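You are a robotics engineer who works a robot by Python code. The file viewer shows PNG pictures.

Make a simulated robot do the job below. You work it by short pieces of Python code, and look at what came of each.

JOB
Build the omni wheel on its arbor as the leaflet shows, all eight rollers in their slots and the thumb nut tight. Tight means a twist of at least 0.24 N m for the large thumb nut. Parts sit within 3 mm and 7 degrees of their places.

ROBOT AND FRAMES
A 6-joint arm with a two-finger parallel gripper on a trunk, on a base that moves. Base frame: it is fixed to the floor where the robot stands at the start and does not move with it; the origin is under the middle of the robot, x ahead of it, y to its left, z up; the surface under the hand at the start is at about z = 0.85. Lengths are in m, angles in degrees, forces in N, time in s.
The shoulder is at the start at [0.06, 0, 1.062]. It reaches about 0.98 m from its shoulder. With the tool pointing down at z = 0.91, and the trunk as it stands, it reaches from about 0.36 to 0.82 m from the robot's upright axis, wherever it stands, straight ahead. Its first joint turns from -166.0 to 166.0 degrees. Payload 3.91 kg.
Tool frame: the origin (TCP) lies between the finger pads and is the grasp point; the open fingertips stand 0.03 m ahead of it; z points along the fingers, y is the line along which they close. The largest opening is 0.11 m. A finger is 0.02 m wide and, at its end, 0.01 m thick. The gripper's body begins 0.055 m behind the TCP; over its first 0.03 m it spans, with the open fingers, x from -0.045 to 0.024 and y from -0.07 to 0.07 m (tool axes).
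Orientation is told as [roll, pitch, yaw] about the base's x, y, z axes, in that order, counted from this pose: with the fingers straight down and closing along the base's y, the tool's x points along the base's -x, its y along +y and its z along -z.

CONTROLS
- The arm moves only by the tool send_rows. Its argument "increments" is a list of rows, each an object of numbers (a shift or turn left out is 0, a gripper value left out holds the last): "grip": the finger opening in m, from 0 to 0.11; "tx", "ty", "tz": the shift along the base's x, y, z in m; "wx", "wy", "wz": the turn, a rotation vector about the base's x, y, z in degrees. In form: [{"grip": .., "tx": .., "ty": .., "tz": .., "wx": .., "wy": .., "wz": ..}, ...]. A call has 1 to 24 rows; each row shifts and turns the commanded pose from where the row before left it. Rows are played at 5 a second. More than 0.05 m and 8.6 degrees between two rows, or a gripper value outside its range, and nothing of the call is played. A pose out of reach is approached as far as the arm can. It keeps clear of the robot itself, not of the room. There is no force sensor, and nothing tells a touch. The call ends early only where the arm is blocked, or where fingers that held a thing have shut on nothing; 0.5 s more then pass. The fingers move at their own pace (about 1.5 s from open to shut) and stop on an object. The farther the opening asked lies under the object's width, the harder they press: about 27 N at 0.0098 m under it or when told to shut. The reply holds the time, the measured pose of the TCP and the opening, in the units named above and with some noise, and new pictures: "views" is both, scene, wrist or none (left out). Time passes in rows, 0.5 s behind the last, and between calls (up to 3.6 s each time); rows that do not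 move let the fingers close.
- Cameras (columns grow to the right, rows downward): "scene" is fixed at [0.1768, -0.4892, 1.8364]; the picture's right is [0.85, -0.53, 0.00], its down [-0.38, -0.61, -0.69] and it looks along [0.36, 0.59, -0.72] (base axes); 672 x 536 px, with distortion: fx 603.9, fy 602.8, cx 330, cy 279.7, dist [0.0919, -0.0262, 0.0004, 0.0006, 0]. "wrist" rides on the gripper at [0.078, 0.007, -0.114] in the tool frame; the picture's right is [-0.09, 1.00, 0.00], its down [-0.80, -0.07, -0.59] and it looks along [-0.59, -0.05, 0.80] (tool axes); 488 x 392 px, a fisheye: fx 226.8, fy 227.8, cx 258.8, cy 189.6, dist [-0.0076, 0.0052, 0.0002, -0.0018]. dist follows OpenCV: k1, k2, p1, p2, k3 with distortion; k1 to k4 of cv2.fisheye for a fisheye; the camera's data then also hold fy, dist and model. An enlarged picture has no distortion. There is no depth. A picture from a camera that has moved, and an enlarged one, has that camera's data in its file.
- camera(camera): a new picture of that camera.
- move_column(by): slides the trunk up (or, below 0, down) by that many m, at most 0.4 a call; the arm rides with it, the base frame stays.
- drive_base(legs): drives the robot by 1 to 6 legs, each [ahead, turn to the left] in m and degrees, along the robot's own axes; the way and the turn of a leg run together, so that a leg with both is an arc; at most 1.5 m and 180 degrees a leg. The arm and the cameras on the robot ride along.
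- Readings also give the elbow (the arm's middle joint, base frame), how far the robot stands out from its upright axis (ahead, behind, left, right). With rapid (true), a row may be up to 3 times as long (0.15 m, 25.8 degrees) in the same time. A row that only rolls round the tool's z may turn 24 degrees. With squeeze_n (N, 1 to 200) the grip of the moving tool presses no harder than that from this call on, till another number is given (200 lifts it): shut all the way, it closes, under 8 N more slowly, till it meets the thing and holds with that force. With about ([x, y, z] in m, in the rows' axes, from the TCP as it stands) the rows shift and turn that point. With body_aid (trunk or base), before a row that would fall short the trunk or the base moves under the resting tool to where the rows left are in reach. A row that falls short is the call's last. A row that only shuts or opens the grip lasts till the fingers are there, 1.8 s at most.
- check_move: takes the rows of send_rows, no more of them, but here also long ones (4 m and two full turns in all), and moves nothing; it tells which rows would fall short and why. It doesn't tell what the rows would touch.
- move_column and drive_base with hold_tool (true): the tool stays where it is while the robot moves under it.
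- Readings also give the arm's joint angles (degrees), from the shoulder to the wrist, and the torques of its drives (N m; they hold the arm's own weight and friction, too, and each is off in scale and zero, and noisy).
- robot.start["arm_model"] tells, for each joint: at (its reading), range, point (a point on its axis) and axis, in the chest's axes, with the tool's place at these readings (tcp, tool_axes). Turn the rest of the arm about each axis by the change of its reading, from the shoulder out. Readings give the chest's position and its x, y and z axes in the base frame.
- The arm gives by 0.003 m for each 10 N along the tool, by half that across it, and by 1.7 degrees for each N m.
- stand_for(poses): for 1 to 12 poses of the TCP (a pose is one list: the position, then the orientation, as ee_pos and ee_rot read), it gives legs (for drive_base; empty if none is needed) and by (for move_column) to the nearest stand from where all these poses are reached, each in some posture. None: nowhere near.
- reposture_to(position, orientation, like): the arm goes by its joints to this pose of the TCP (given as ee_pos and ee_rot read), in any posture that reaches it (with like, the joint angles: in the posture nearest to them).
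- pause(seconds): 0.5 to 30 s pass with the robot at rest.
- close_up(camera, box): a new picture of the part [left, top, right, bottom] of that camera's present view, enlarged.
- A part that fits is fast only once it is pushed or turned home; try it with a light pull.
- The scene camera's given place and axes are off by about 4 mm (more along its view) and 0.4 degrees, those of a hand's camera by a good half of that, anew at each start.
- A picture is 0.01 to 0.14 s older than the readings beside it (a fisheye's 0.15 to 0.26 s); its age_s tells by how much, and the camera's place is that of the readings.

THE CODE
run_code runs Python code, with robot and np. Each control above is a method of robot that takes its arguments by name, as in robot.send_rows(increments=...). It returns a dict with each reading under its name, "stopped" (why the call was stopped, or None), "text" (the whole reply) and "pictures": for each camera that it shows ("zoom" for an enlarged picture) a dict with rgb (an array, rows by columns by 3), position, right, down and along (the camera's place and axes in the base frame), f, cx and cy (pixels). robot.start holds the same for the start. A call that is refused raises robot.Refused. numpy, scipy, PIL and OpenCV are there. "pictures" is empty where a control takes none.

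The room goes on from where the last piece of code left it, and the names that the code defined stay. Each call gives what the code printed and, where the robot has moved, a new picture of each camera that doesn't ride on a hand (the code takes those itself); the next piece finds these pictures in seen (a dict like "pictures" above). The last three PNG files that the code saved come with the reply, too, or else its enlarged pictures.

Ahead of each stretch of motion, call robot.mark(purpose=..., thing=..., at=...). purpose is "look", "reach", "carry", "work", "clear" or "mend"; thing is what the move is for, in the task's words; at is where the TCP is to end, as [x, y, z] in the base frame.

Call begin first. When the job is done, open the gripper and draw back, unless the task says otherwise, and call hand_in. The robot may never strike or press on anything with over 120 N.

Request:
begin()

```text
The code runs in /workdir/runs/start0.
t: 0.0
ee_pos: [0.4189, 0.0934, 1.2022]
ee_rot: [0.1, 0.0, 0.0]
finger_gap: 0.1099
joint angles: [-14.6, -4.9, 0.0, 109.6, 0.0, 75.3, 14.6]
joint torques: [-0.21, -8.56, -0.35, -8.94, 0.0, 0.07, 0.07]
elbow: [0.062, -0.0013, 1.4642]
trunk travel left (down, up): [-0.487, 0.123]
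robot x, y, heading: [-0.0013, -0.0019, 0.2]
stands out: [0.466, 0.26, 0.263, 0.263]
chest position: [-0.0002, 0.0001, 1.0616]
chest axes: [[1.0, 0.0, 0.0], [0.0, 1.0, 0.0], [0.0, 0.0, 1.0]]
at 0 s; pictures: scene
```

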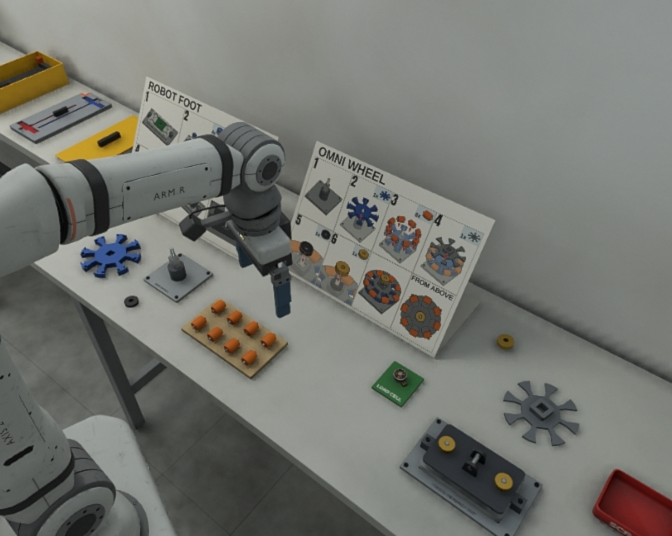

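```python
from PIL import Image
import json
print(robot.start.keys())
print(robot.start["arm_model"])
def save(p,name):
    Image.fromarray(p['rgb']).save(name)
r=robot.close_up(camera="scene",box=[280,135,500,355]); p=r['pictures']['zoom']; save(p,'a.png'); print({k:v for k,v in p.items() if k!='rgb'}, p['rgb'].shape)
r=robot.close_up(camera="scene",box=[70,215,300,390]); save(r['pictures']['zoom'],'b.png')
r=robot.camera(camera="wrist"); save(r['pictures']['wrist'],'c.png'); print({k:v for k,v in r['pictures']['wrist'].items() if k!='rgb'}); print(r['text'])
```

```text
dict_keys(['stopped', 'text', 't', 'ee_pos', 'ee_rot', 'finger_gap', 'joint angles', 'joint torques', 'elbow', 'trunk travel left (down, up)', 'robot x, y, heading', 'stands out', 'chest position', 'chest axes', 'pictures', 'arm_model'])
{'at': [-14.62, -4.89, 0.0, 109.61, -0.01, 75.28, 14.62], 'range': [[-164.0, 164.0], [-84.0, 118.0], [0.0, 0.0], [2.0, 147.0], [-164.0, 164.0], [-115.0, 115.0], [-172.0, 172.0]], 'point': [[0.06, 0.0, -0.1598], [0.06, 0.0, 0.0002], [0.0501, -0.0026, 0.1197], [0.0634, 0.0009, 0.4019], [0.1835, 0.0322, 0.4084], [0.419, 0.0936, 0.3445], [0.419, 0.0936, 0.2745]], 'axis': [[0.0, 0.0, -1.0], [-0.2524, 0.9676, 0.0], [0.0, 0.0, 0.0], [-0.2524, 0.9676, 0.0], [0.9359, 0.2441, -0.254], [-0.2524, 0.9676, -0.0001], [0.0001, 0.0, -1.0]], 'slides': [False, False, False, False, False, False, False], 'tcp': [0.419, 0.0936, 0.1395], 'tool_axes': [[-1.0, 0.0, -0.0001], [0.0, 1.0, 0.0], [0.0001, 0.0, -1.0]]}
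{'position': array([ 0.1768, -0.4892,  1.8364]), 'right': array([ 0.8489, -0.5286,  0.    ]), 'down': array([-0.3826, -0.6145, -0.69  ]), 'along': array([ 0.3647,  0.5857, -0.7239]), 'f': 1479.0, 'cx': 190.5, 'cy': 353.1, 'age_s': 0.06} (538, 672, 3)
{'position': array([0.34  , 0.1006, 1.3154]), 'right': array([ 0.0892,  0.996 , -0.0022]), 'down': array([ 0.8009, -0.0704,  0.5947]), 'along': array([ 0.5922, -0.0548, -0.8039]), 'f': 226.8, 'cx': 258.8, 'cy': 189.6, 'fy': 227.8, 'dist': array([-0.0076,  0.0052,  0.0002, -0.0018]), 'model': 'fisheye', 'age_s': 0.203}
taken
at 0 s; pictures: a.png, b.png, c.png
```

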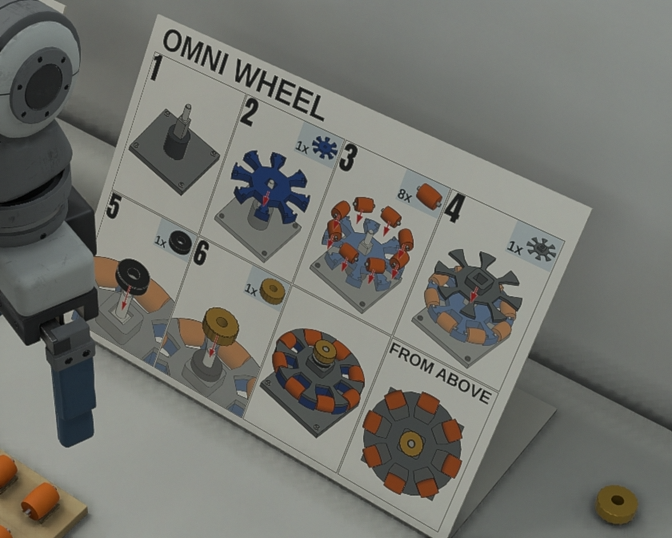

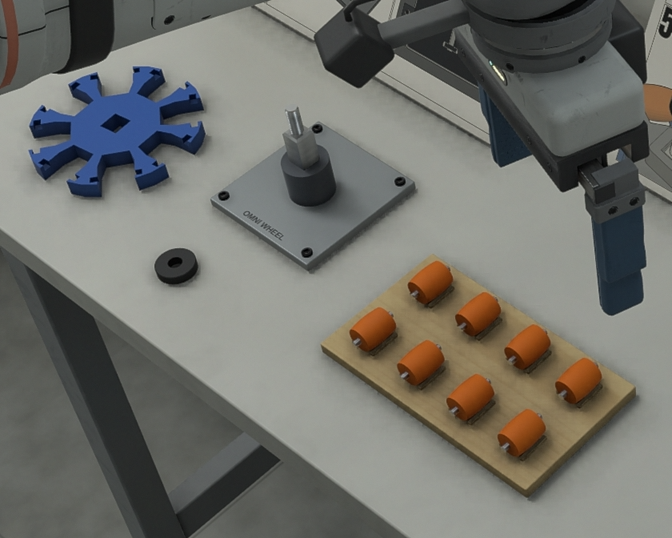

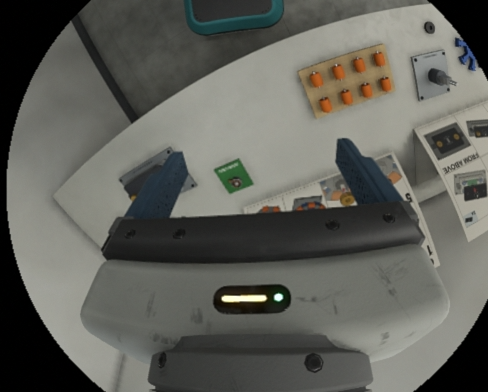

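```python
def zoom(cam,box,name):
    r=robot.close_up(camera=cam,box=box); p=r['pictures']['zoom']; save(p,name); return p
zoom('scene',[300,160,400,250],'a.png')
zoom('scene',[375,195,485,290],'b.png')
zoom('scene',[282,210,392,310],'c.png')
```

```text
at 0 s; pictures: a.png, b.png, c.png
```

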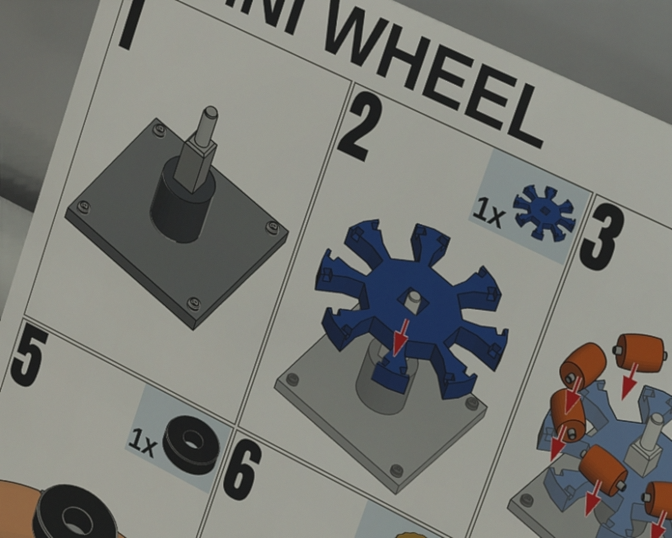

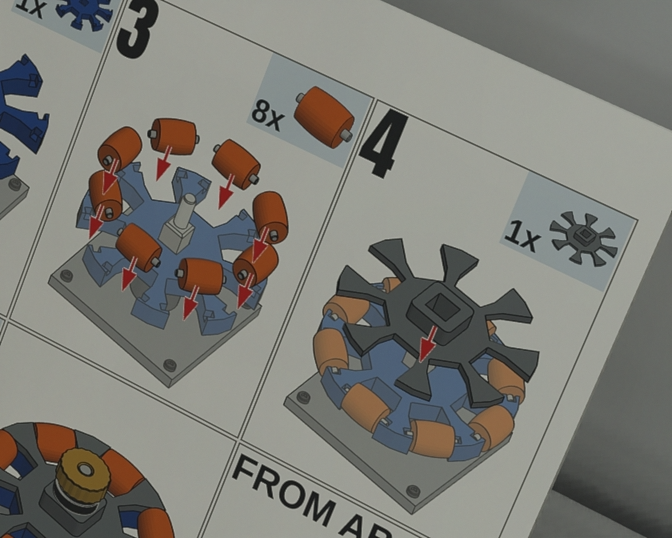

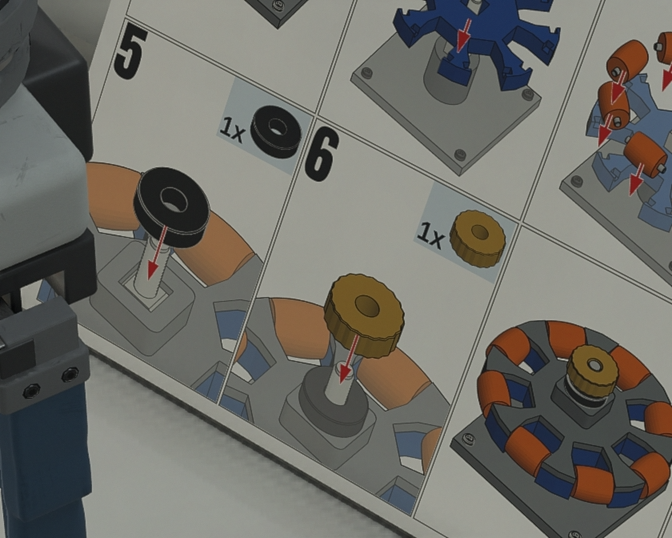

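```python
zoom('scene',[350,255,460,350],'a.png')
zoom('scene',[480,325,600,455],'b.png')
zoom('scene',[360,350,560,535],'c.png')
```

```text
at 0 s; pictures: a.png, b.png, c.png
```

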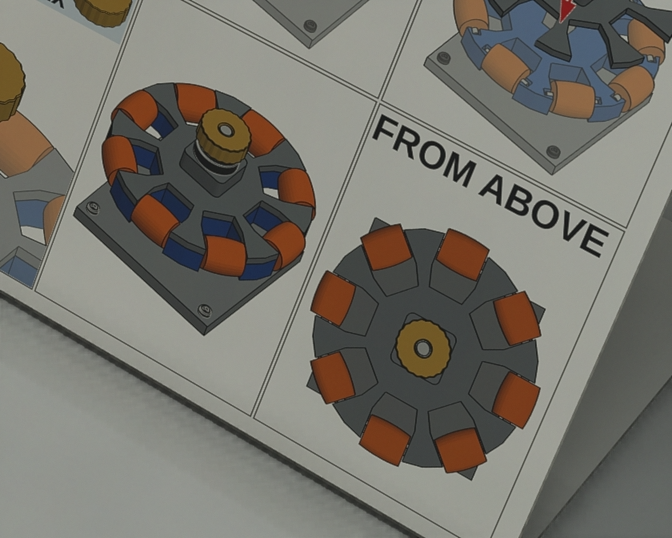

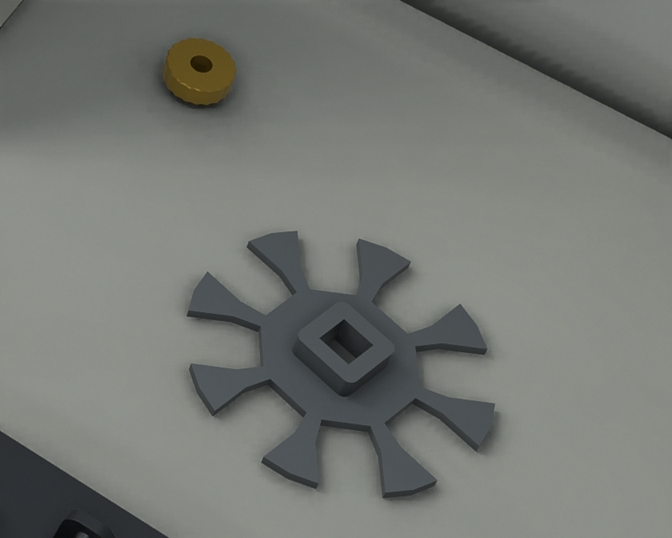

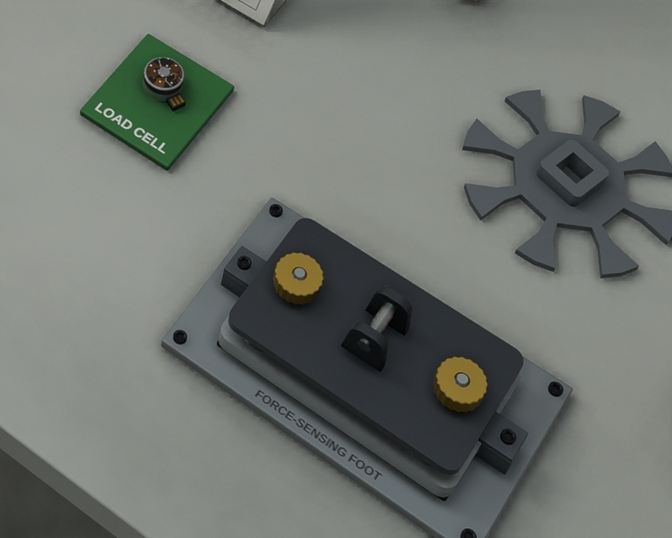

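```python
zb=zoom('scene',[70,222,155,290],'a.png')
za=zoom('scene',[135,240,220,308],'b.png')
zr=zoom('scene',[175,290,295,385],'c.png')
```

```text
at 0 s; pictures: a.png, b.png, c.png
```

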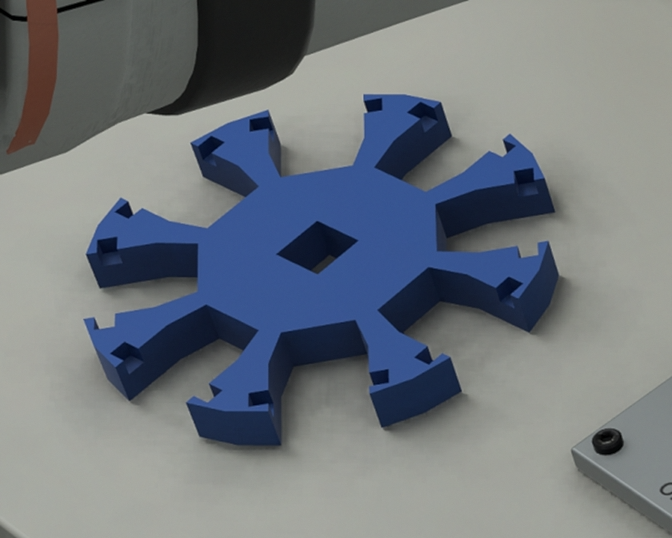

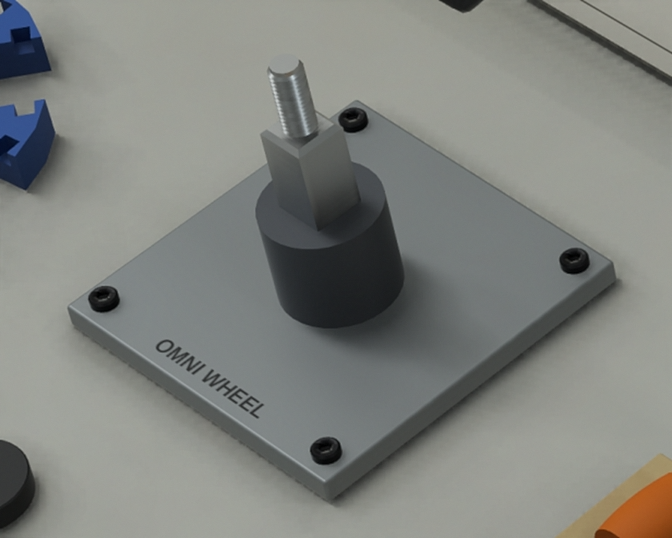

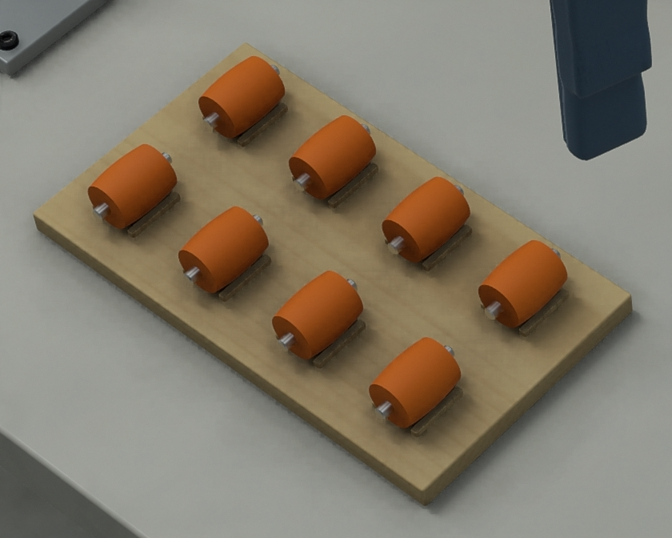

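```python
import cv2
from scipy.spatial.transform import Rotation as Rot
from scipy.optimize import least_squares
def ray(p,uv):
    uv=np.atleast_2d(np.array(uv,float))
    if p.get('model')=='fisheye':
        K=np.array([[p['f'],0,p['cx']],[0,p['fy'],p['cy']],[0,0,1]])
        n=cv2.fisheye.undistortPoints(uv.reshape(-1,1,2),K,np.array(p['dist'],float)).reshape(-1,2)
    elif 'dist' in p:
        K=np.array([[p['f'],0,p['cx']],[0,p['fy'],p['cy']],[0,0,1]])
        n=cv2.undistortPoints(uv.reshape(-1,1,2),K,np.array(p['dist'],float)).reshape(-1,2)
    else:
        n=(uv-[p['cx'],p['cy']])/[p['f'],p.get('fy',p['f'])]
    d=n[:,:1]*p['right']+n[:,1:]*p['down']+p['along']
    return d/np.linalg.norm(d,axis=1,keepdims=True)
def onz(p,uv,z):
    d=ray(p,uv); o=np.array(p['position'])
    return o+d*((z-o[2])/d[:,2:3])
def proj(p,X):
    X=np.atleast_2d(np.array(X,float))-p['position']
    c=np.stack([X@p['right'],X@p['down'],X@p['along']],1)
    if p.get('model')=='fisheye':
        r=np.hypot(c[:,0],c[:,1]); th=np.arctan2(r,c[:,2]); k=p['dist']
        td=th*(1+k[0]*th**2+k[1]*th**4+k[2]*th**6+k[3]*th**8)
        return np.stack([p['f']*td*c[:,0]/r+p['cx'],p['fy']*td*c[:,1]/r+p['cy']],1)
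    n=c[:,:2]/c[:,2:]
    if 'dist' in p:
        k1,k2,p1,p2,k3=p['dist']; x,y=n.T; r2=x*x+y*y; s=1+k1*r2+k2*r2**2+k3*r2**3
        n=np.stack([x*s+2*p1*x*y+p2*(r2+2*x*x),y*s+p1*(r2+2*y*y)+2*p2*x*y],1)
    return n*[p['f'],p.get('fy',p['f'])]+[p['cx'],p['cy']]
def tri(obs):
    A=np.zeros((3,3));b=np.zeros(3)
    for p,uv in obs:
        d=ray(p,uv)[0]; M=np.eye(3)-np.outer(d,d); A+=M; b+=M@p['position']
    X=np.linalg.solve(A,b)
    res=[np.linalg.norm(np.cross(X-p['position'],ray(p,uv)[0])) for p,uv in obs]
    return X,np.array(res)
np.set_printoptions(precision=4,suppress=True,linewidth=160)
w0a=zoom('wrist',[400,15,488,110],'a.png')
w0r=zoom('wrist',[290,35,400,125],'b.png')
zw=zoom('scene',[105,280,160,325],'c.png')
for p in (w0a,w0r,zw,za,zb,zr): print({k:v for k,v in p.items() if k!='rgb'},p['rgb'].shape)
```

```text
{'position': array([0.34  , 0.1006, 1.3154]), 'right': array([ 0.0892,  0.996 , -0.0022]), 'down': array([ 0.8009, -0.0704,  0.5947]), 'along': array([ 0.5922, -0.0548, -0.8039]), 'f': 283.9, 'cx': -121.1, 'cy': 608.8, 'age_s': 0.203} (488, 488, 3)
{'position': array([0.34  , 0.1006, 1.3154]), 'right': array([ 0.0892,  0.996 , -0.0022]), 'down': array([ 0.8009, -0.0704,  0.5947]), 'along': array([ 0.5922, -0.0548, -0.8039]), 'f': 647.6, 'cx': -92.4, 'cy': 655.1, 'age_s': 0.203} (488, 488, 3)
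{'position': array([ 0.1768, -0.4892,  1.8364]), 'right': array([ 0.8489, -0.5286,  0.    ]), 'down': array([-0.3826, -0.6145, -0.69  ]), 'along': array([ 0.3647,  0.5857, -0.7239]), 'f': 7242.4, 'cx': 2682.3, 'cy': -3.1, 'age_s': 0.06} (538, 672, 3)
{'position': array([ 0.1768, -0.4892,  1.8364]), 'right': array([ 0.8489, -0.5286,  0.    ]), 'down': array([-0.3826, -0.6145, -0.69  ]), 'along': array([ 0.3647,  0.5857, -0.7239]), 'f': 4784.2, 'cx': 1536.0, 'cy': 313.8, 'age_s': 0.06} (538, 672, 3)
{'position': array([ 0.1768, -0.4892,  1.8364]), 'right': array([ 0.8489, -0.5286,  0.    ]), 'down': array([-0.3826, -0.6145, -0.69  ]), 'along': array([ 0.3647,  0.5857, -0.7239]), 'f': 4801.8, 'cx': 2044.9, 'cy': 456.1, 'age_s': 0.06} (538, 672, 3)
{'position': array([ 0.1768, -0.4892,  1.8364]), 'right': array([ 0.8489, -0.5286,  0.    ]), 'down': array([-0.3826, -0.6145, -0.69  ]), 'along': array([ 0.3647,  0.5857, -0.7239]), 'f': 3404.3, 'cx': 868.8, 'cy': -56.6, 'age_s': 0.06} (538, 672, 3)
at 0 s; pictures: a.png, b.png, c.png
```

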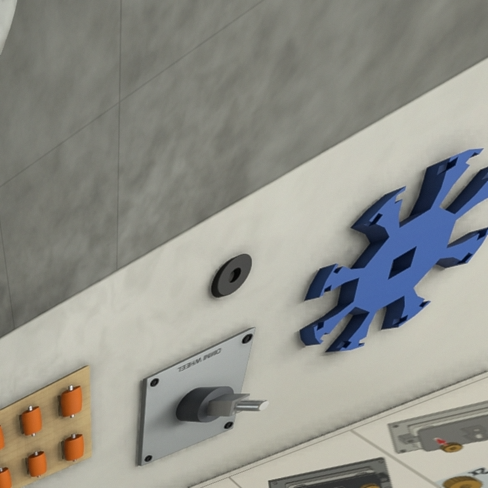

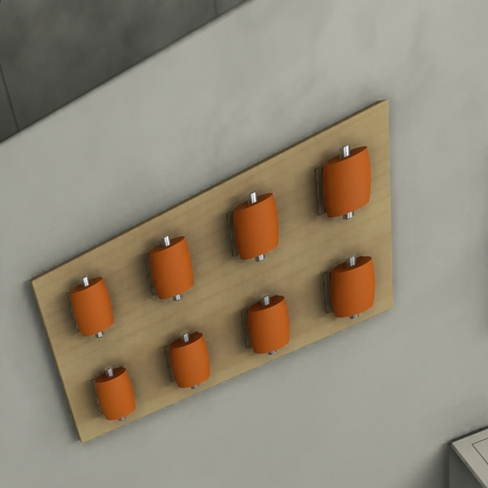

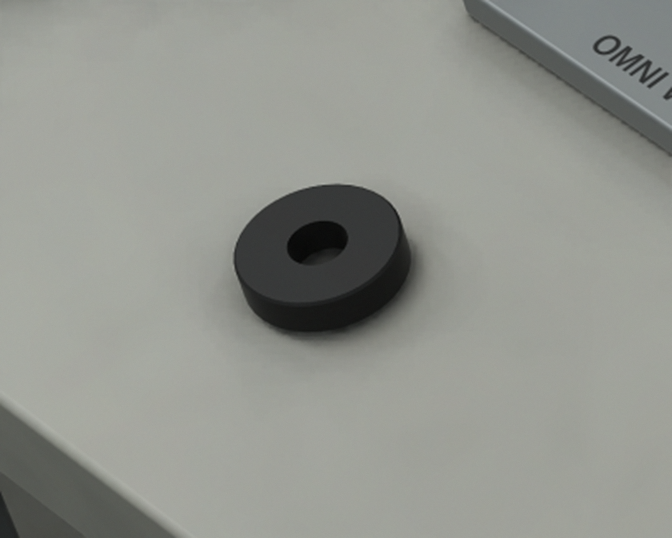

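```python
print('tray corners')
for a,b in [((34,216),(386,100)),((247,42),(393,308)),((631,298),(81,441)),((425,492),(32,282))]:
    print(tri([(zr,a),(w0r,b)]))
print('plate screws')
for a,b in [((103,295),(247,338)),((325,447),(154,382)),((574,257),(148,458)),((353,117),(229,425))]:
    print(tri([(za,a),(w0a,b)]))
print('stud top',tri([(za,(284,65)),(w0a,(265,405))]))
print('washer',tri([(zw,(317,243)),(w0a,(235,275))]))
print('blue',tri([(zb,(317,247)),(w0a,(402,262))]))
zg=zoom('scene',[495,372,590,452],'a.png')
zn=zoom('scene',[480,322,535,366],'b.png')
w0b=zoom('wrist',[410,40,465,105],'c.png')
```

```text
tray corners
(array([0.3337, 0.3635, 0.8433]), array([0.0047, 0.0047]))
(array([0.4463, 0.4258, 0.8129]), array([0.0037, 0.0037]))
(array([0.5099, 0.2136, 0.8347]), array([0.0011, 0.0011]))
(array([0.4036, 0.1734, 0.8409]), array([0.0025, 0.0025]))
plate screws
(array([0.3239, 0.5052, 0.8821]), array([0.0049, 0.0049]))
(array([0.3575, 0.4436, 0.8547]), array([0.0051, 0.0051]))
(array([0.4587, 0.5206, 0.8048]), array([0.0046, 0.0046]))
(array([0.4053, 0.5173, 0.9002]), array([0.0059, 0.0059]))
stud top (array([0.3751, 0.438 , 0.9998]), array([0.0054, 0.0054]))
washer (array([0.2718, 0.4744, 0.867 ]), array([0.0054, 0.0054]))
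blue (array([0.28  , 0.5985, 0.9012]), array([0.0038, 0.0038]))
at 0 s; pictures: a.png, b.png, c.png
```

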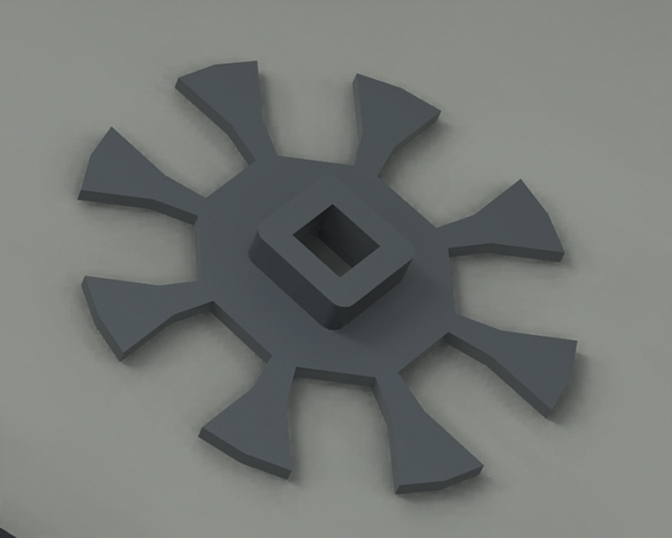

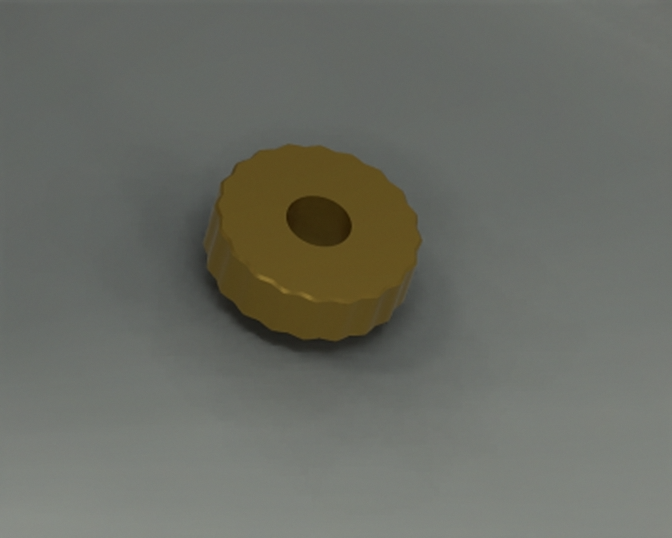

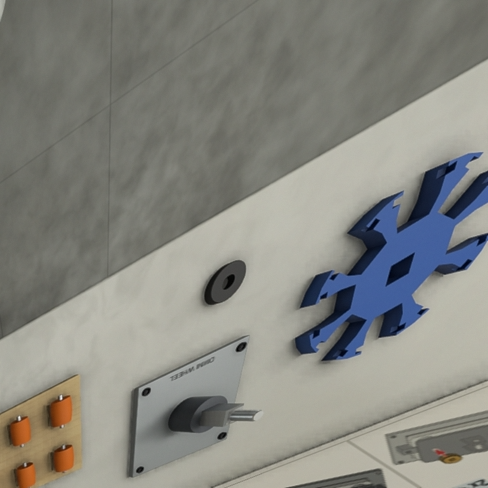

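```python
T=0.85
print('tray',onz(zr,[(34,216),(247,42),(631,298),(425,492)],T+0.008))
print('tray w',onz(w0r,[(386,100),(393,308),(81,441),(32,282)],T+0.008))
print('plate',onz(za,[(68,307),(327,485),(615,262),(358,99)],T+0.008))
print('screws',onz(za,[(103,295),(325,447),(574,257),(353,117)],T+0.011))
print('screws w',onz(w0a,[(247,338),(154,382),(148,458),(229,425)],T+0.011))
print('washer',onz(zw,[(317,243),(234,262),(402,225)],T+0.008),onz(w0a,(235,275),T+0.008))
print('blue hole',onz(zb,[(276,254),(317,221),(358,240),(317,274)],T+0.012),onz(w0a,(402,262),T+0.012))
print('grey hole',onz(zg,[(293,235),(333,204),(380,246),(342,277)],T+0.016))
print('grey boss',onz(zg,[(253,232),(331,172),(419,250),(343,314)],T+0.016))
print('nut',onz(zn,[(319,221),(217,208),(422,241)],T+0.012))
bt=[(191,143),(269,110),(364,95),(441,102),(510,134),(545,180),(548,241),(523,303),(452,357),(370,391),(273,413),(187,403),(117,368),(84,319),(86,254),(124,198)]
P=onz(zb,bt,T+0.012); c=P.mean(0); print(c); print(np.c_[np.hypot(*(P-c)[:,:2].T),np.degrees(np.arctan2((P-c)[:,1],(P-c)[:,0]))])
S=robot.start['pictures']['scene']; print({k:v for k,v in S.items() if k!='rgb'})
print('leaflet feet',onz(S,[(436,357),(290,272),(480,303)],T))
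print('table edge',onz(S,[(35,265),(385,535)],T))
```

```text
tray [[0.3349 0.3473 0.858 ]
 [0.438  0.3847 0.858 ]
 [0.5033 0.1976 0.858 ]
 [0.4022 0.1617 0.858 ]]
tray w [[0.3301 0.3584 0.858 ]
 [0.4335 0.3974 0.858 ]
 [0.5005 0.208  0.858 ]
 [0.399  0.1712 0.858 ]]
plate [[0.3186 0.5242 0.858 ]
 [0.3552 0.4222 0.858 ]
 [0.4573 0.4587 0.858 ]
 [0.4209 0.5605 0.858 ]]
screws [[0.3282 0.5204 0.861 ]
 [0.3595 0.4328 0.861 ]
 [0.4474 0.4638 0.861 ]
 [0.416  0.5509 0.861 ]]
screws w [[0.3215 0.5318 0.861 ]
 [0.3538 0.4434 0.861 ]
 [0.4418 0.4759 0.861 ]
 [0.41   0.5654 0.861 ]]
washer [[0.2743 0.4763 0.858 ]
 [0.26   0.4797 0.858 ]
 [0.2888 0.4723 0.858 ]] [[0.2678 0.4886 0.858 ]]
blue hole [[0.2723 0.6415 0.862 ]
 [0.2869 0.6488 0.862 ]
 [0.2945 0.6346 0.862 ]
 [0.2798 0.6269 0.862 ]] [[0.2745 0.6521 0.862 ]]
grey hole [[ 0.8146 -0.1753  0.866 ]
 [ 0.8311 -0.174   0.866 ]
 [ 0.8323 -0.1904  0.866 ]
 [ 0.8164 -0.1919  0.866 ]]
grey boss [[ 0.806  -0.1688  0.866 ]
 [ 0.8382 -0.1663  0.866 ]
 [ 0.8404 -0.1969  0.866 ]
 [ 0.8083 -0.2003  0.866 ]]
nut [[ 0.8801 -0.0317  0.862 ]
 [ 0.8676 -0.0206  0.862 ]
 [ 0.8917 -0.0438  0.862 ]]
[0.2836 0.6373 0.862 ]
[[   0.067   105.5845]
 [   0.0669   84.5472]
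 [   0.0667   60.5267]
 [   0.0669   39.6689]
 [   0.0668   15.6077]
 [   0.0666   -6.0026]
 [   0.0665  -29.3309]
 [   0.0687  -51.368 ]
 [   0.0666  -74.244 ]
 [   0.0653  -95.4662]
 [   0.0673 -118.7099]
 [   0.0668 -140.7782]
 [   0.067  -164.4941]
 [   0.0671  174.1101]
 [   0.0674  150.2055]
 [   0.0663  129.3347]]
{'position': array([ 0.1768, -0.4892,  1.8364]), 'right': array([ 0.8489, -0.5286,  0.    ]), 'down': array([-0.3826, -0.6145, -0.69  ]), 'along': array([ 0.3647,  0.5857, -0.7239]), 'f': 603.9, 'cx': 330.0, 'cy': 279.7, 'fy': 602.8, 'dist': array([ 0.0919, -0.0262,  0.0004,  0.0006,  0.    ]), 'model': 'radial', 'age_s': 0.06}
leaflet feet [[0.7407 0.0149 0.85  ]
 [0.6091 0.3778 0.85  ]
 [0.9124 0.0781 0.85  ]]
table edge [[ 0.1306  0.7016  0.85  ]
 [ 0.4511 -0.2138  0.85  ]]
at 0 s; pictures: none, as the robot has not moved
```

```python
def rect(p,c,z,half=0.075,res=0.00015,ang=0,grid=0.01):
    n=int(2*half/res); a=np.radians(ang)
    ex=np.array([np.cos(a),np.sin(a),0]); ey=np.array([-np.sin(a),np.cos(a),0])
    s=(np.arange(n)-n/2)*res
    U,V=np.meshgrid(s,-s)
    X=np.array([c[0],c[1],z])+U[...,None]*ex+V[...,None]*ey
    uv=proj(p,X.reshape(-1,3)).reshape(n,n,2).astype(np.float32)
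    im=cv2.remap(p['rgb'],uv[...,0],uv[...,1],cv2.INTER_CUBIC)
    if grid:
        o=im.copy()
        for k in range(-int(half/grid),int(half/grid)+1):
            q=int(round(n/2+k*grid/res)); col=(255,0,0) if k==0 else (255,255,0)
            cv2.line(o,(q,0),(q,n),col,1); cv2.line(o,(0,q),(n,q),col,1)
        im=cv2.addWeighted(im,0.7,o,0.3,0)
    return im
def sv(im,name,gain=1.0): Image.fromarray(np.clip(im.astype(float)*gain,0,255).astype(np.uint8)).save(name)
sv(rect(zb,(0.2836,0.6375),0.862,ang=27.5),'a.png',1.5)
zf=zoom('scene',[220,215,320,325],'b.png')
wf=zoom('wrist',[100,120,420,260],'c.png')
print('leg foot',onz(S,[(137,428)],0)); print('chest',onz(S,[(130,425),(178,535),(65,428)],0.85))
for pose in ([0.88,-0.032,0.885,0,0,0],[0.823,-0.183,0.89,0,0,0]):
    print(robot.stand_for(poses=[pose])['text'])
print(robot.stand_for(poses=[[0.88,-0.032,0.885,0,0,0],[0.88,-0.032,1.0,0,0,0],[0.823,-0.183,0.89,0,0,0],[0.28,0.645,0.885,0,0,27],[0.41,0.2,0.89,0,0,20],[0.385,0.5,1.0,0,0,20]])['text'])
```

```text
leg foot [[0.1854 0.7538 0.    ]]
chest [[ 0.1729  0.1911  0.85  ]
 [ 0.1732 -0.039   0.85  ]
 [ 0.0741  0.2477  0.85  ]]
legs: [[0.225, 0.0]]
by: 0.1
legs: [[0.0, -45.0], [0.2121, 0.0], [0.0, 45.0]]
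by: 0.0
legs: [[0.0, -18.4], [0.2372, 0.0], [0.0, 18.4]]
by: 0.1
at 0 s; pictures: scene, a.png, b.png, c.png
```

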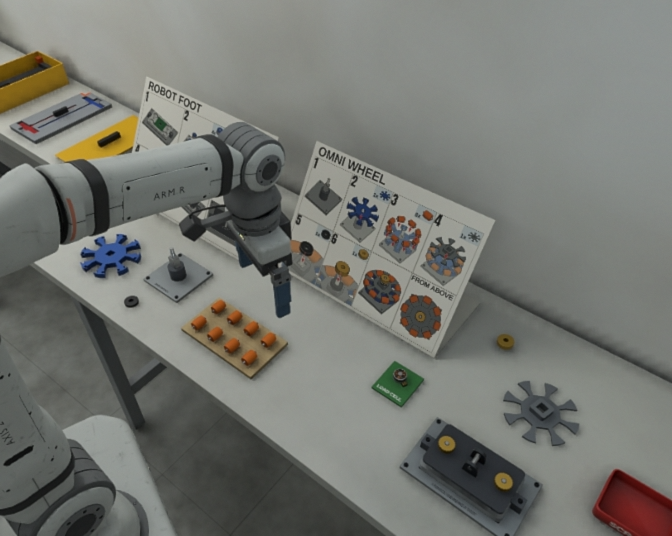

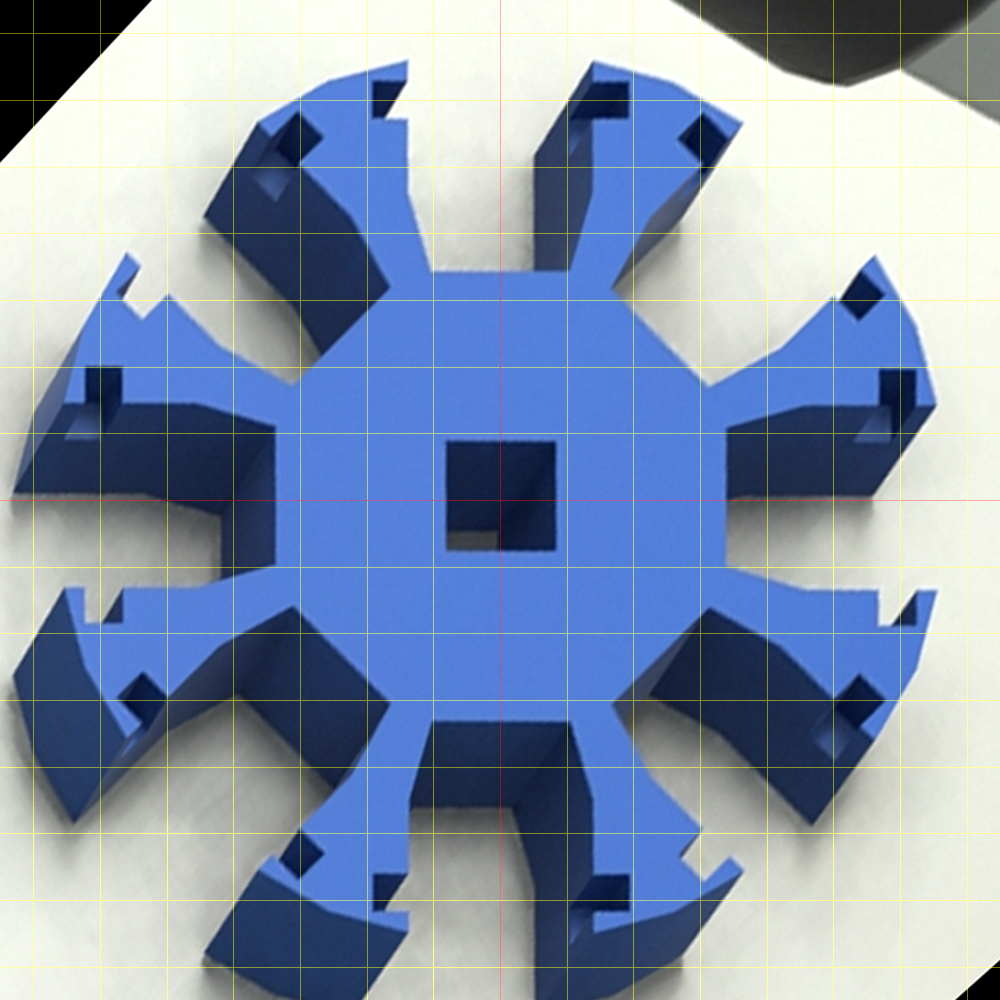

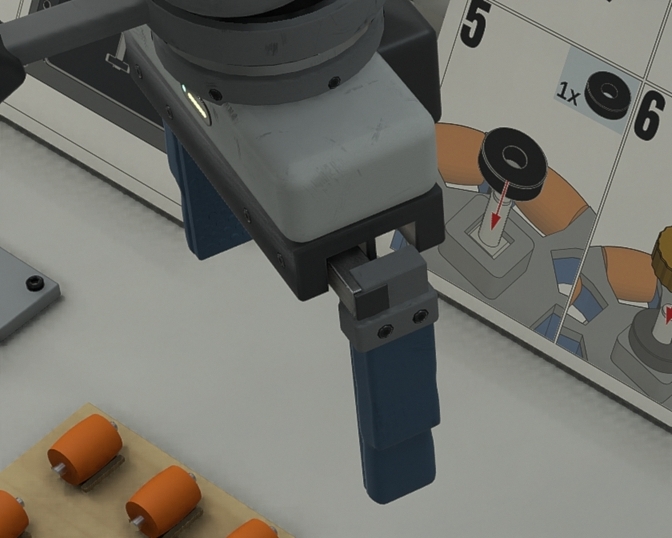

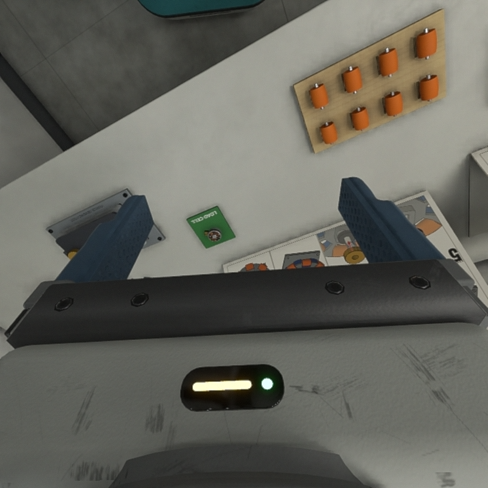

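```python
wfl=zoom('wrist',[125,140,205,220],'a.png')
wfr=zoom('wrist',[325,130,405,210],'b.png')
zf=zoom('scene',[255,265,315,322],'c.png')
```

```text
at 0 s; pictures: a.png, b.png, c.png
```

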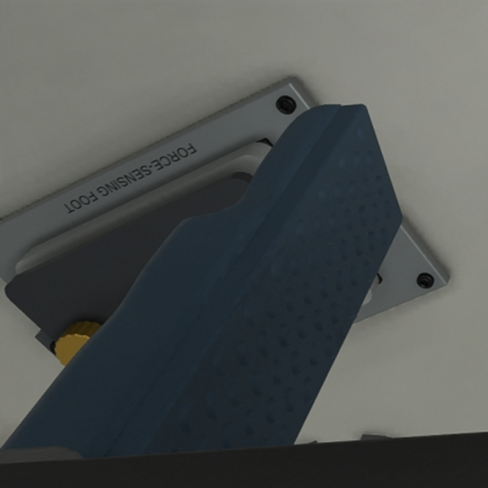

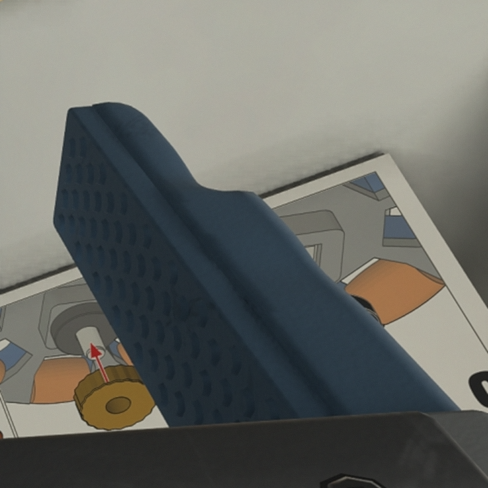

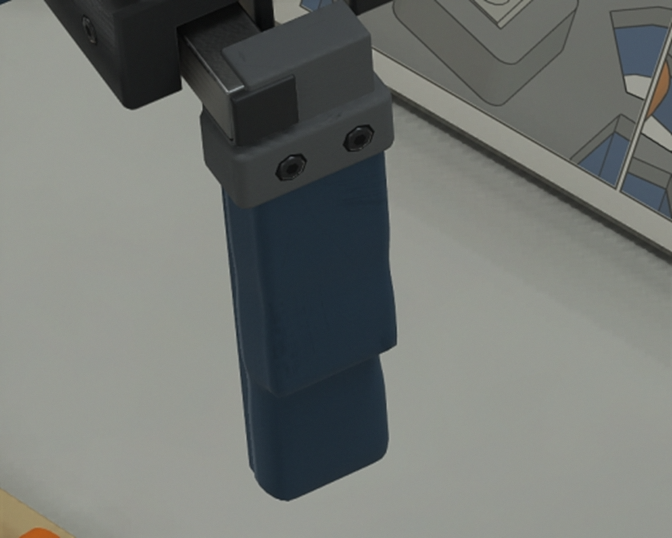

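```python
R0=np.diag([-1.,1,-1])
def Rtool(rot): return Rot.from_euler('xyz',rot,degrees=True).as_matrix()@R0
r=robot.camera(camera='wrist'); print(r.keys()); print(r['text'])
st=robot.start; Rt=Rtool(st['ee_rot']); pt=np.array(st['ee_pos'])
def totool(p,pt,Rt):
    q=dict(p); q['position']=Rt.T@(p['position']-pt)
    for k in('right','down','along'): q[k]=Rt.T@p[k]
    return q
def onplane(p,uv,ax,val):
    d=ray(p,uv); o=np.array(p['position']); return o+d*((val-o[ax])/d[:,ax:ax+1])
ql=totool(wfl,pt,Rt); qr=totool(wfr,pt,Rt)
print({k:ql[k] for k in ('position','right','down','along')})
print(onplane(ql,[(365,104),(403,217)],1,-0.055)); print(onplane(qr,[(68,108),(53,222)],1,0.055))
print(onplane(ql,[(365,104),(340,104),(310,108),(283,135),(243,202),(183,220),(100,335)],0,0.01))
print(onplane(qr,[(68,108),(92,105),(125,103),(150,122),(200,185),(255,193),(350,295)],0,0.01))
# arbor
c=onz(za,[(68,307),(327,485),(615,262),(358,99)],T+0.008).mean(0); print(c)
def height_on_axis(p,uv,c):
    d=ray(p,uv)[0]; o=p['position']; t=((c[:2]-o[:2])@d[:2])/(d[:2]@d[:2]); return o+t*d
for nm,uv in [('stud top',(284,65)),('stud base',(299,128)),('collar top',(320,203))]: print(nm,height_on_axis(za,uv,c))
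cc=onz(za,(327,485),T+0.008)[0]; print('plate bottom',height_on_axis(za,(329,502),cc))
za2=zoom('scene',[158,243,198,285],'a.png')
```

```text
dict_keys(['stopped', 'text', 'taken', 'pictures'])
taken
{'position': array([ 0.0789,  0.0074, -0.1132]), 'right': array([-0.0892,  0.996 ,  0.0039]), 'down': array([-0.8009, -0.0694, -0.5948]), 'along': array([-0.5922, -0.0562,  0.8038])}
[[ 0.0128 -0.055   0.0298]
 [-0.0064 -0.055   0.0301]]
[[ 0.0155  0.055   0.0248]
 [-0.0028  0.055   0.0245]]
[[ 0.01   -0.0577  0.036 ]
 [ 0.01   -0.0617  0.0367]
 [ 0.01   -0.0661  0.0361]
 [ 0.01   -0.0673  0.0278]
 [ 0.01   -0.066   0.0093]
 [ 0.01   -0.0726  0.0058]
 [ 0.01   -0.0718 -0.0179]]
[[ 0.01    0.0591  0.0368]
 [ 0.01    0.0629  0.0371]
 [ 0.01    0.0678  0.0369]
 [ 0.01    0.069   0.0296]
 [ 0.01    0.0685  0.0096]
 [ 0.01    0.0743  0.0064]
 [ 0.01    0.0743 -0.0176]]
[0.388  0.4914 0.858 ]
stud top [0.3875 0.4915 0.9439]
stud base [0.3872 0.4916 0.9202]
collar top [0.3875 0.4915 0.8909]
plate bottom [0.3545 0.4223 0.8513]
at 0 s; pictures: a.png
```

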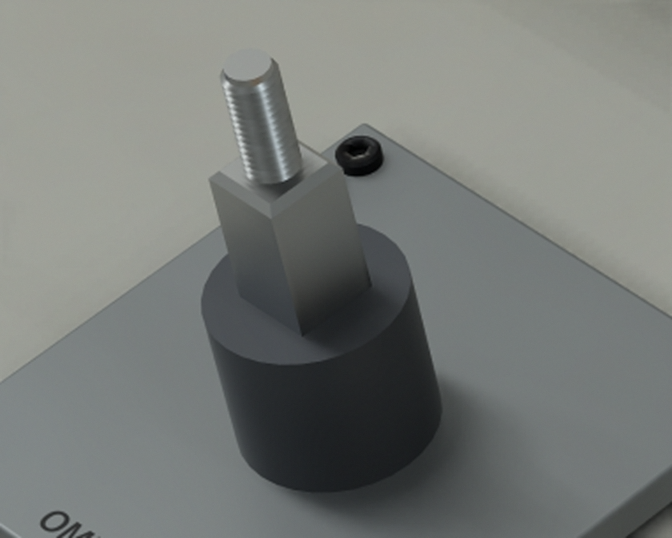

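```python
zc=zoom('scene',[0,376,200,536],'a.png')
wb=zoom('wrist',[60,0,330,130],'b.png')
zl=zoom('scene',[400,190,600,380],'c.png')
W0=robot.camera(camera='wrist')['pictures']['wrist']
print(onz(W0,[(72,15),(100,68),(135,122)],0.1))
print(onz(W0,[(186,20),(235,32),(283,15)],0.3))
print('edge',onz(W0,[(135,125),(250,48),(400,10),(52,192)],0.85))
a=np.radians(19.6); U=np.array([np.cos(a),np.sin(a),0]); V=np.array([-np.sin(a),np.cos(a),0])
f=onz(S,(436,357),T)[0]
d=ray(S,(495,220))[0]; t=((f-S['position'])@V)/(d@V); print('leaflet top right',S['position']+t*d)
```

```text
[[-0.1774 -0.999   0.1   ]
 [ 0.2561 -0.8471  0.1   ]
 [ 0.6555 -0.6951  0.1   ]]
[[ 0.1762 -0.1961  0.3   ]
 [ 0.2712  0.0052  0.3   ]
 [ 0.2119  0.2096  0.3   ]]
edge [[ 0.4682 -0.2067  0.85  ]
 [ 0.3447  0.0821  0.85  ]
 [ 0.2444  0.4053  0.85  ]
 [ 0.6269 -0.6929  0.85  ]]
leaflet top right [0.8677 0.0601 1.1197]
at 0 s; pictures: a.png, b.png, c.png
```

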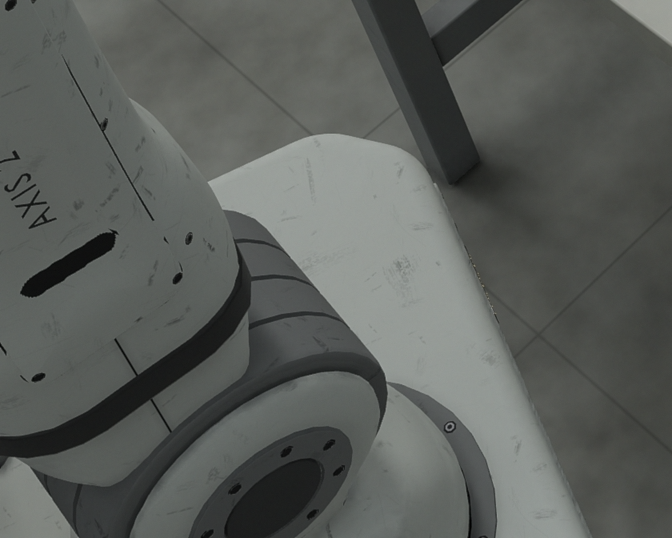

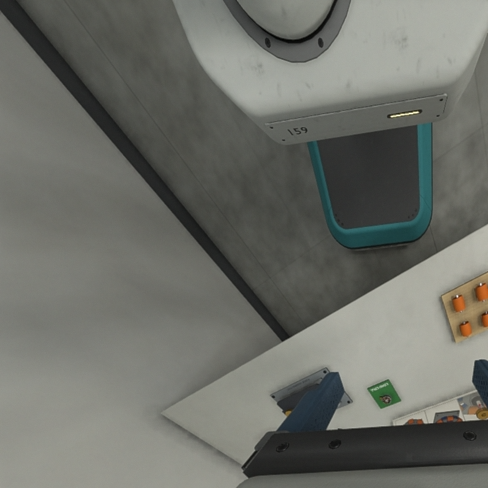

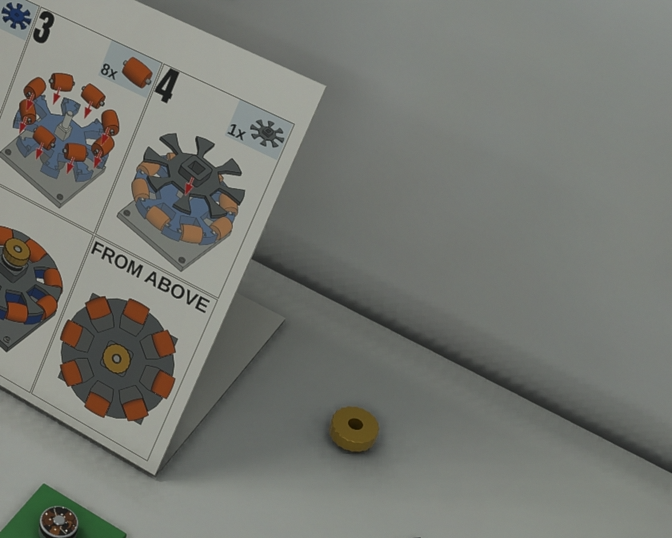

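```python
print('square',onz(za2,[(240,293),(302,334),(371,285)],0.8909))
cmd={'p':np.array([0.4188,0.0936,1.2015]),'yaw':0.0,'g':0.11}
LOG=[]; last={'r':robot.start}
def send(rows,**kw):
    r=robot.send_rows(increments=rows,**kw); last['r']=r
    for w in rows:
        cmd['p']=cmd['p']+np.array([w.get('tx',0),w.get('ty',0),w.get('tz',0)]); cmd['yaw']+=w.get('wz',0)
        if 'grip' in w: cmd['g']=w['grip']
    LOG.append((dict(cmd),{k:v for k,v in r.items() if k!='pictures'}))
    return r
def show(r=None):
    r=r or last['r']
    print('t',r['t'],'stop',r['stopped'],'cmd',cmd['p'],round(cmd['yaw'],2),'| pos',r['ee_pos'],r['ee_rot'],'gap',r['finger_gap'],'\n   q',r['joint angles'],'tau',r['joint torques'],'chest',r['chest position'])
def rows_from(P,Y,G=None):
    rows=[];p=cmd['p'];y=cmd['yaw']
    for i in range(len(P)):
        d=P[i]-p; w={'tx':float(d[0]),'ty':float(d[1]),'tz':float(d[2]),'wz':float(Y[i]-y)}
        if G is not None and G[i] is not None: w['grip']=float(G[i])
        rows.append(w); p=P[i]; y=Y[i]
    return rows
def play(rows,**kw):
    n=int(np.ceil(len(rows)/24)); m=int(np.ceil(len(rows)/n))
    for i in range(0,len(rows),m):
        r=send(rows[i:i+m],**kw)
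        if r['stopped']:
            print('STOPPED',r['text']); raise RuntimeError('stopped')
    return r
def ease(L):
    # L = length in units of full-speed rows; returns cumulative fractions with short ramps
    for n in range(1,400):
        w=np.array([min(1,(i+1)/2.5,(n-i)/2.5) for i in range(n)])
        if w.sum()>=L: return np.cumsum(w)/w.sum()
def go(p,yaw=None,grip=None,v=0.045,w=8.0,**kw):
    p=np.array(p,float); yaw=cmd['yaw'] if yaw is None else yaw
    s=ease(max(np.linalg.norm(p-cmd['p'])/v,abs(yaw-cmd['yaw'])/w))
    P=cmd['p']+s[:,None]*(p-cmd['p']); Y=cmd['yaw']+s*(yaw-cmd['yaw'])
    G=[grip]+[None]*(len(s)-1)
    return play(rows_from(P,Y,G),**kw)
PICS={}
def tag(p):
    p['cmd']=dict(cmd); r=last['r']; p['ee']=(np.array(r['ee_pos']),np.array(r['ee_rot']),r['finger_gap']); p['q']=r['joint angles']; return p
def wfull(name=None):
    p=tag(robot.camera(camera='wrist')['pictures']['wrist'])
    if name: save(p,name)
    return p
def zat(cam,X,rad,name=None,key=None,minpx=40):
    W=wfull() if cam=='wrist' else S
    X=np.array(X,float); uv=proj(W,X)[0]; h=max(minpx if cam=='wrist' else 12,W['f']*rad/np.linalg.norm(X-W['position']))
    Wd,Hd=(488,392) if cam=='wrist' else (672,536)
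    box=[int(max(0,uv[0]-h)),int(max(0,uv[1]-h)),int(min(Wd,uv[0]+h)),int(min(Hd,uv[1]+h))]
    p=tag(robot.close_up(camera=cam,box=box)['pictures']['zoom'])
    if name: save(p,name)
    if key: PICS[key]=p
    return p
HUB=np.array([0.279,0.645]); ARB=np.array([0.385,0.497])
start=cmd['p'].copy(); hover=np.array([HUB[0],HUB[1],0.96])
robot.mark(purpose='reach',thing='blue hub of the omni wheel',at=[0.279,0.645,0.883])
go(start+0.42*(hover-start),yaw=27.5*0.42,grip=0.085); show()
W1=wfull(); print(W1['position'],W1['right'],W1['along'])
zat('wrist',(0.417,0.28,0.86),0.11,'a.png','tray1')
zat('wrist',(0.385,0.497,0.88),0.075,'b.png','arb1')
zat('wrist',(0.279,0.645,0.86),0.07,'c.png','hub1')
```

```text
square [[0.3777 0.4969 0.8909]
 [0.383  0.4819 0.8909]
 [0.3976 0.4868 0.8909]]
t 2.2 stop None cmd [0.3601 0.3252 1.1001] 11.55 | pos [0.3604, 0.3257, 1.099] [0.0, 0.2, 11.4] gap 0.085 
   q [-47.4, 9.1, 0.0, 109.9, 0.0, 61.0, 35.9] tau [-0.71, -13.43, -0.35, -8.37, -0.01, 0.09, 0.11] chest [-0.0002, 0.0, 1.0616]
[0.2818 0.3155 1.2136] [-0.1116  0.9937  0.0001] [ 0.5894  0.0662 -0.8051]
at 2 s; pictures: scene, a.png, b.png, c.png
```

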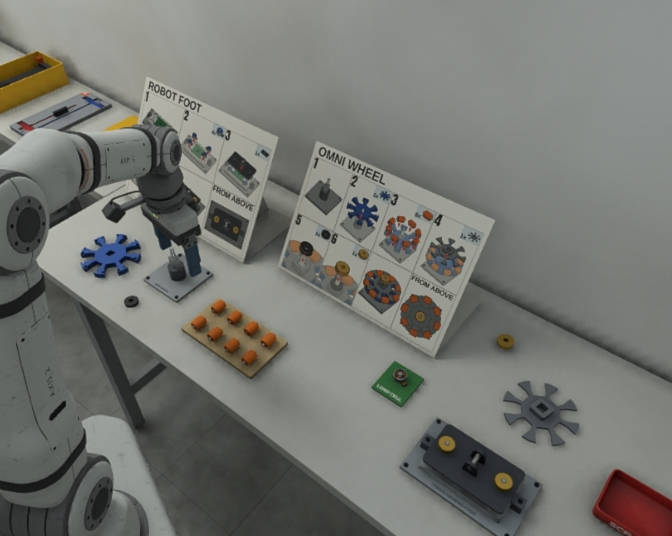

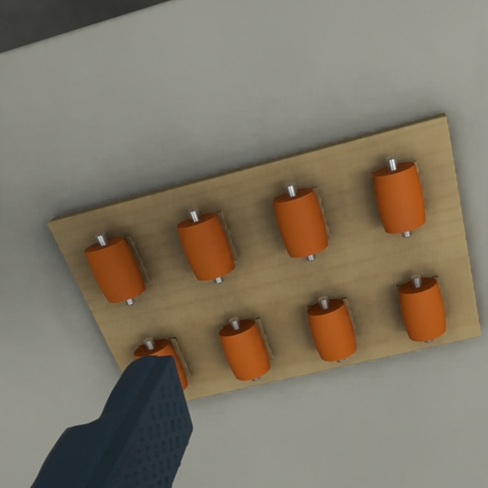

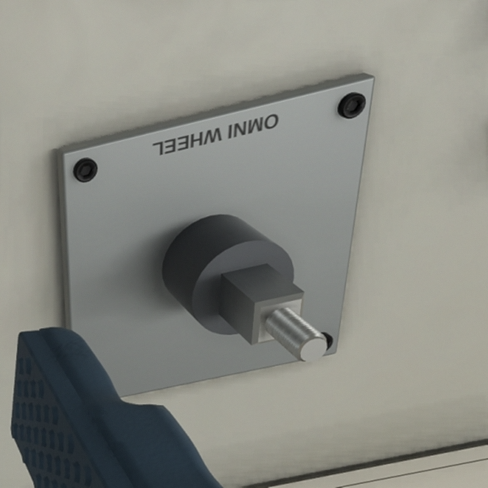

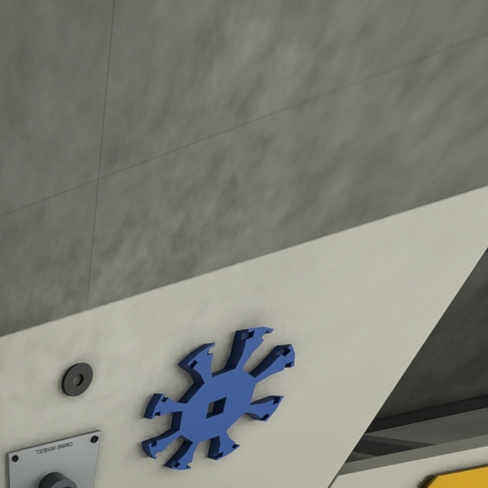

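```python
PICS['tray0']=w0r; PICS['arb0']=w0a
for k in('tray0','arb0'): PICS[k]['cmd']={'p':start.copy(),'yaw':0.,'g':0.11}; PICS[k]['ee']=(np.array(st['ee_pos']),np.array(st['ee_rot']),0.11)
def camchk(p):
    for nm,(pp,RR) in (('cmd',(p['cmd']['p'],Rtool([0,0,p['cmd']['yaw']]))),('ee ',(p['ee'][0],Rtool(p['ee'][1])))):
        q=totool(p,pp,RR); print(nm,q['position'],q['right'],q['along'])
camchk(W1)
go(start+0.76*(hover-start),yaw=27.5*0.76); show()
W2=wfull(); camchk(W2)
zat('wrist',(0.417,0.28,0.86),0.08,None,'tray2')
zat('wrist',(0.385,0.497,0.88),0.075,'a.png','arb2')
zat('wrist',(0.385,0.497,0.915),0.035,'b.png','arb2z')
zat('wrist',(0.27,0.485,0.858),0.03,None,'wash2')
zat('wrist',(0.279,0.645,0.86),0.065,'c.png','hub2')
```

```text
cmd [ 0.0786  0.0062 -0.1135] [-0.0896  0.9959 -0.0001] [-0.5907 -0.0532  0.8051]
ee  [ 0.0795  0.0055 -0.1143] [-0.087   0.9962 -0.0004] [-0.5937 -0.0516  0.803 ]
t 4.1 stop None cmd [0.3126 0.5127 1.018 ] 20.9 | pos [0.3111, 0.5126, 1.0182] [-0.1, -0.2, 20.8] gap 0.085 
   q [-64.0, 30.8, 0.0, 91.2, -0.4, 58.1, 43.3] tau [0.19, -21.52, -0.3, -8.02, 0.09, -0.02, 0.0] chest [0.0, 0.0001, 1.0616]
cmd [ 0.0801  0.0089 -0.1138] [-0.087   0.9962  0.0041] [-0.5943 -0.0551  0.8023]
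ee  [ 0.0783  0.0081 -0.1139] [-0.0853  0.9964  0.0027] [-0.5916 -0.0527  0.8045]
at 4 s; pictures: scene, a.png, b.png, c.png
```

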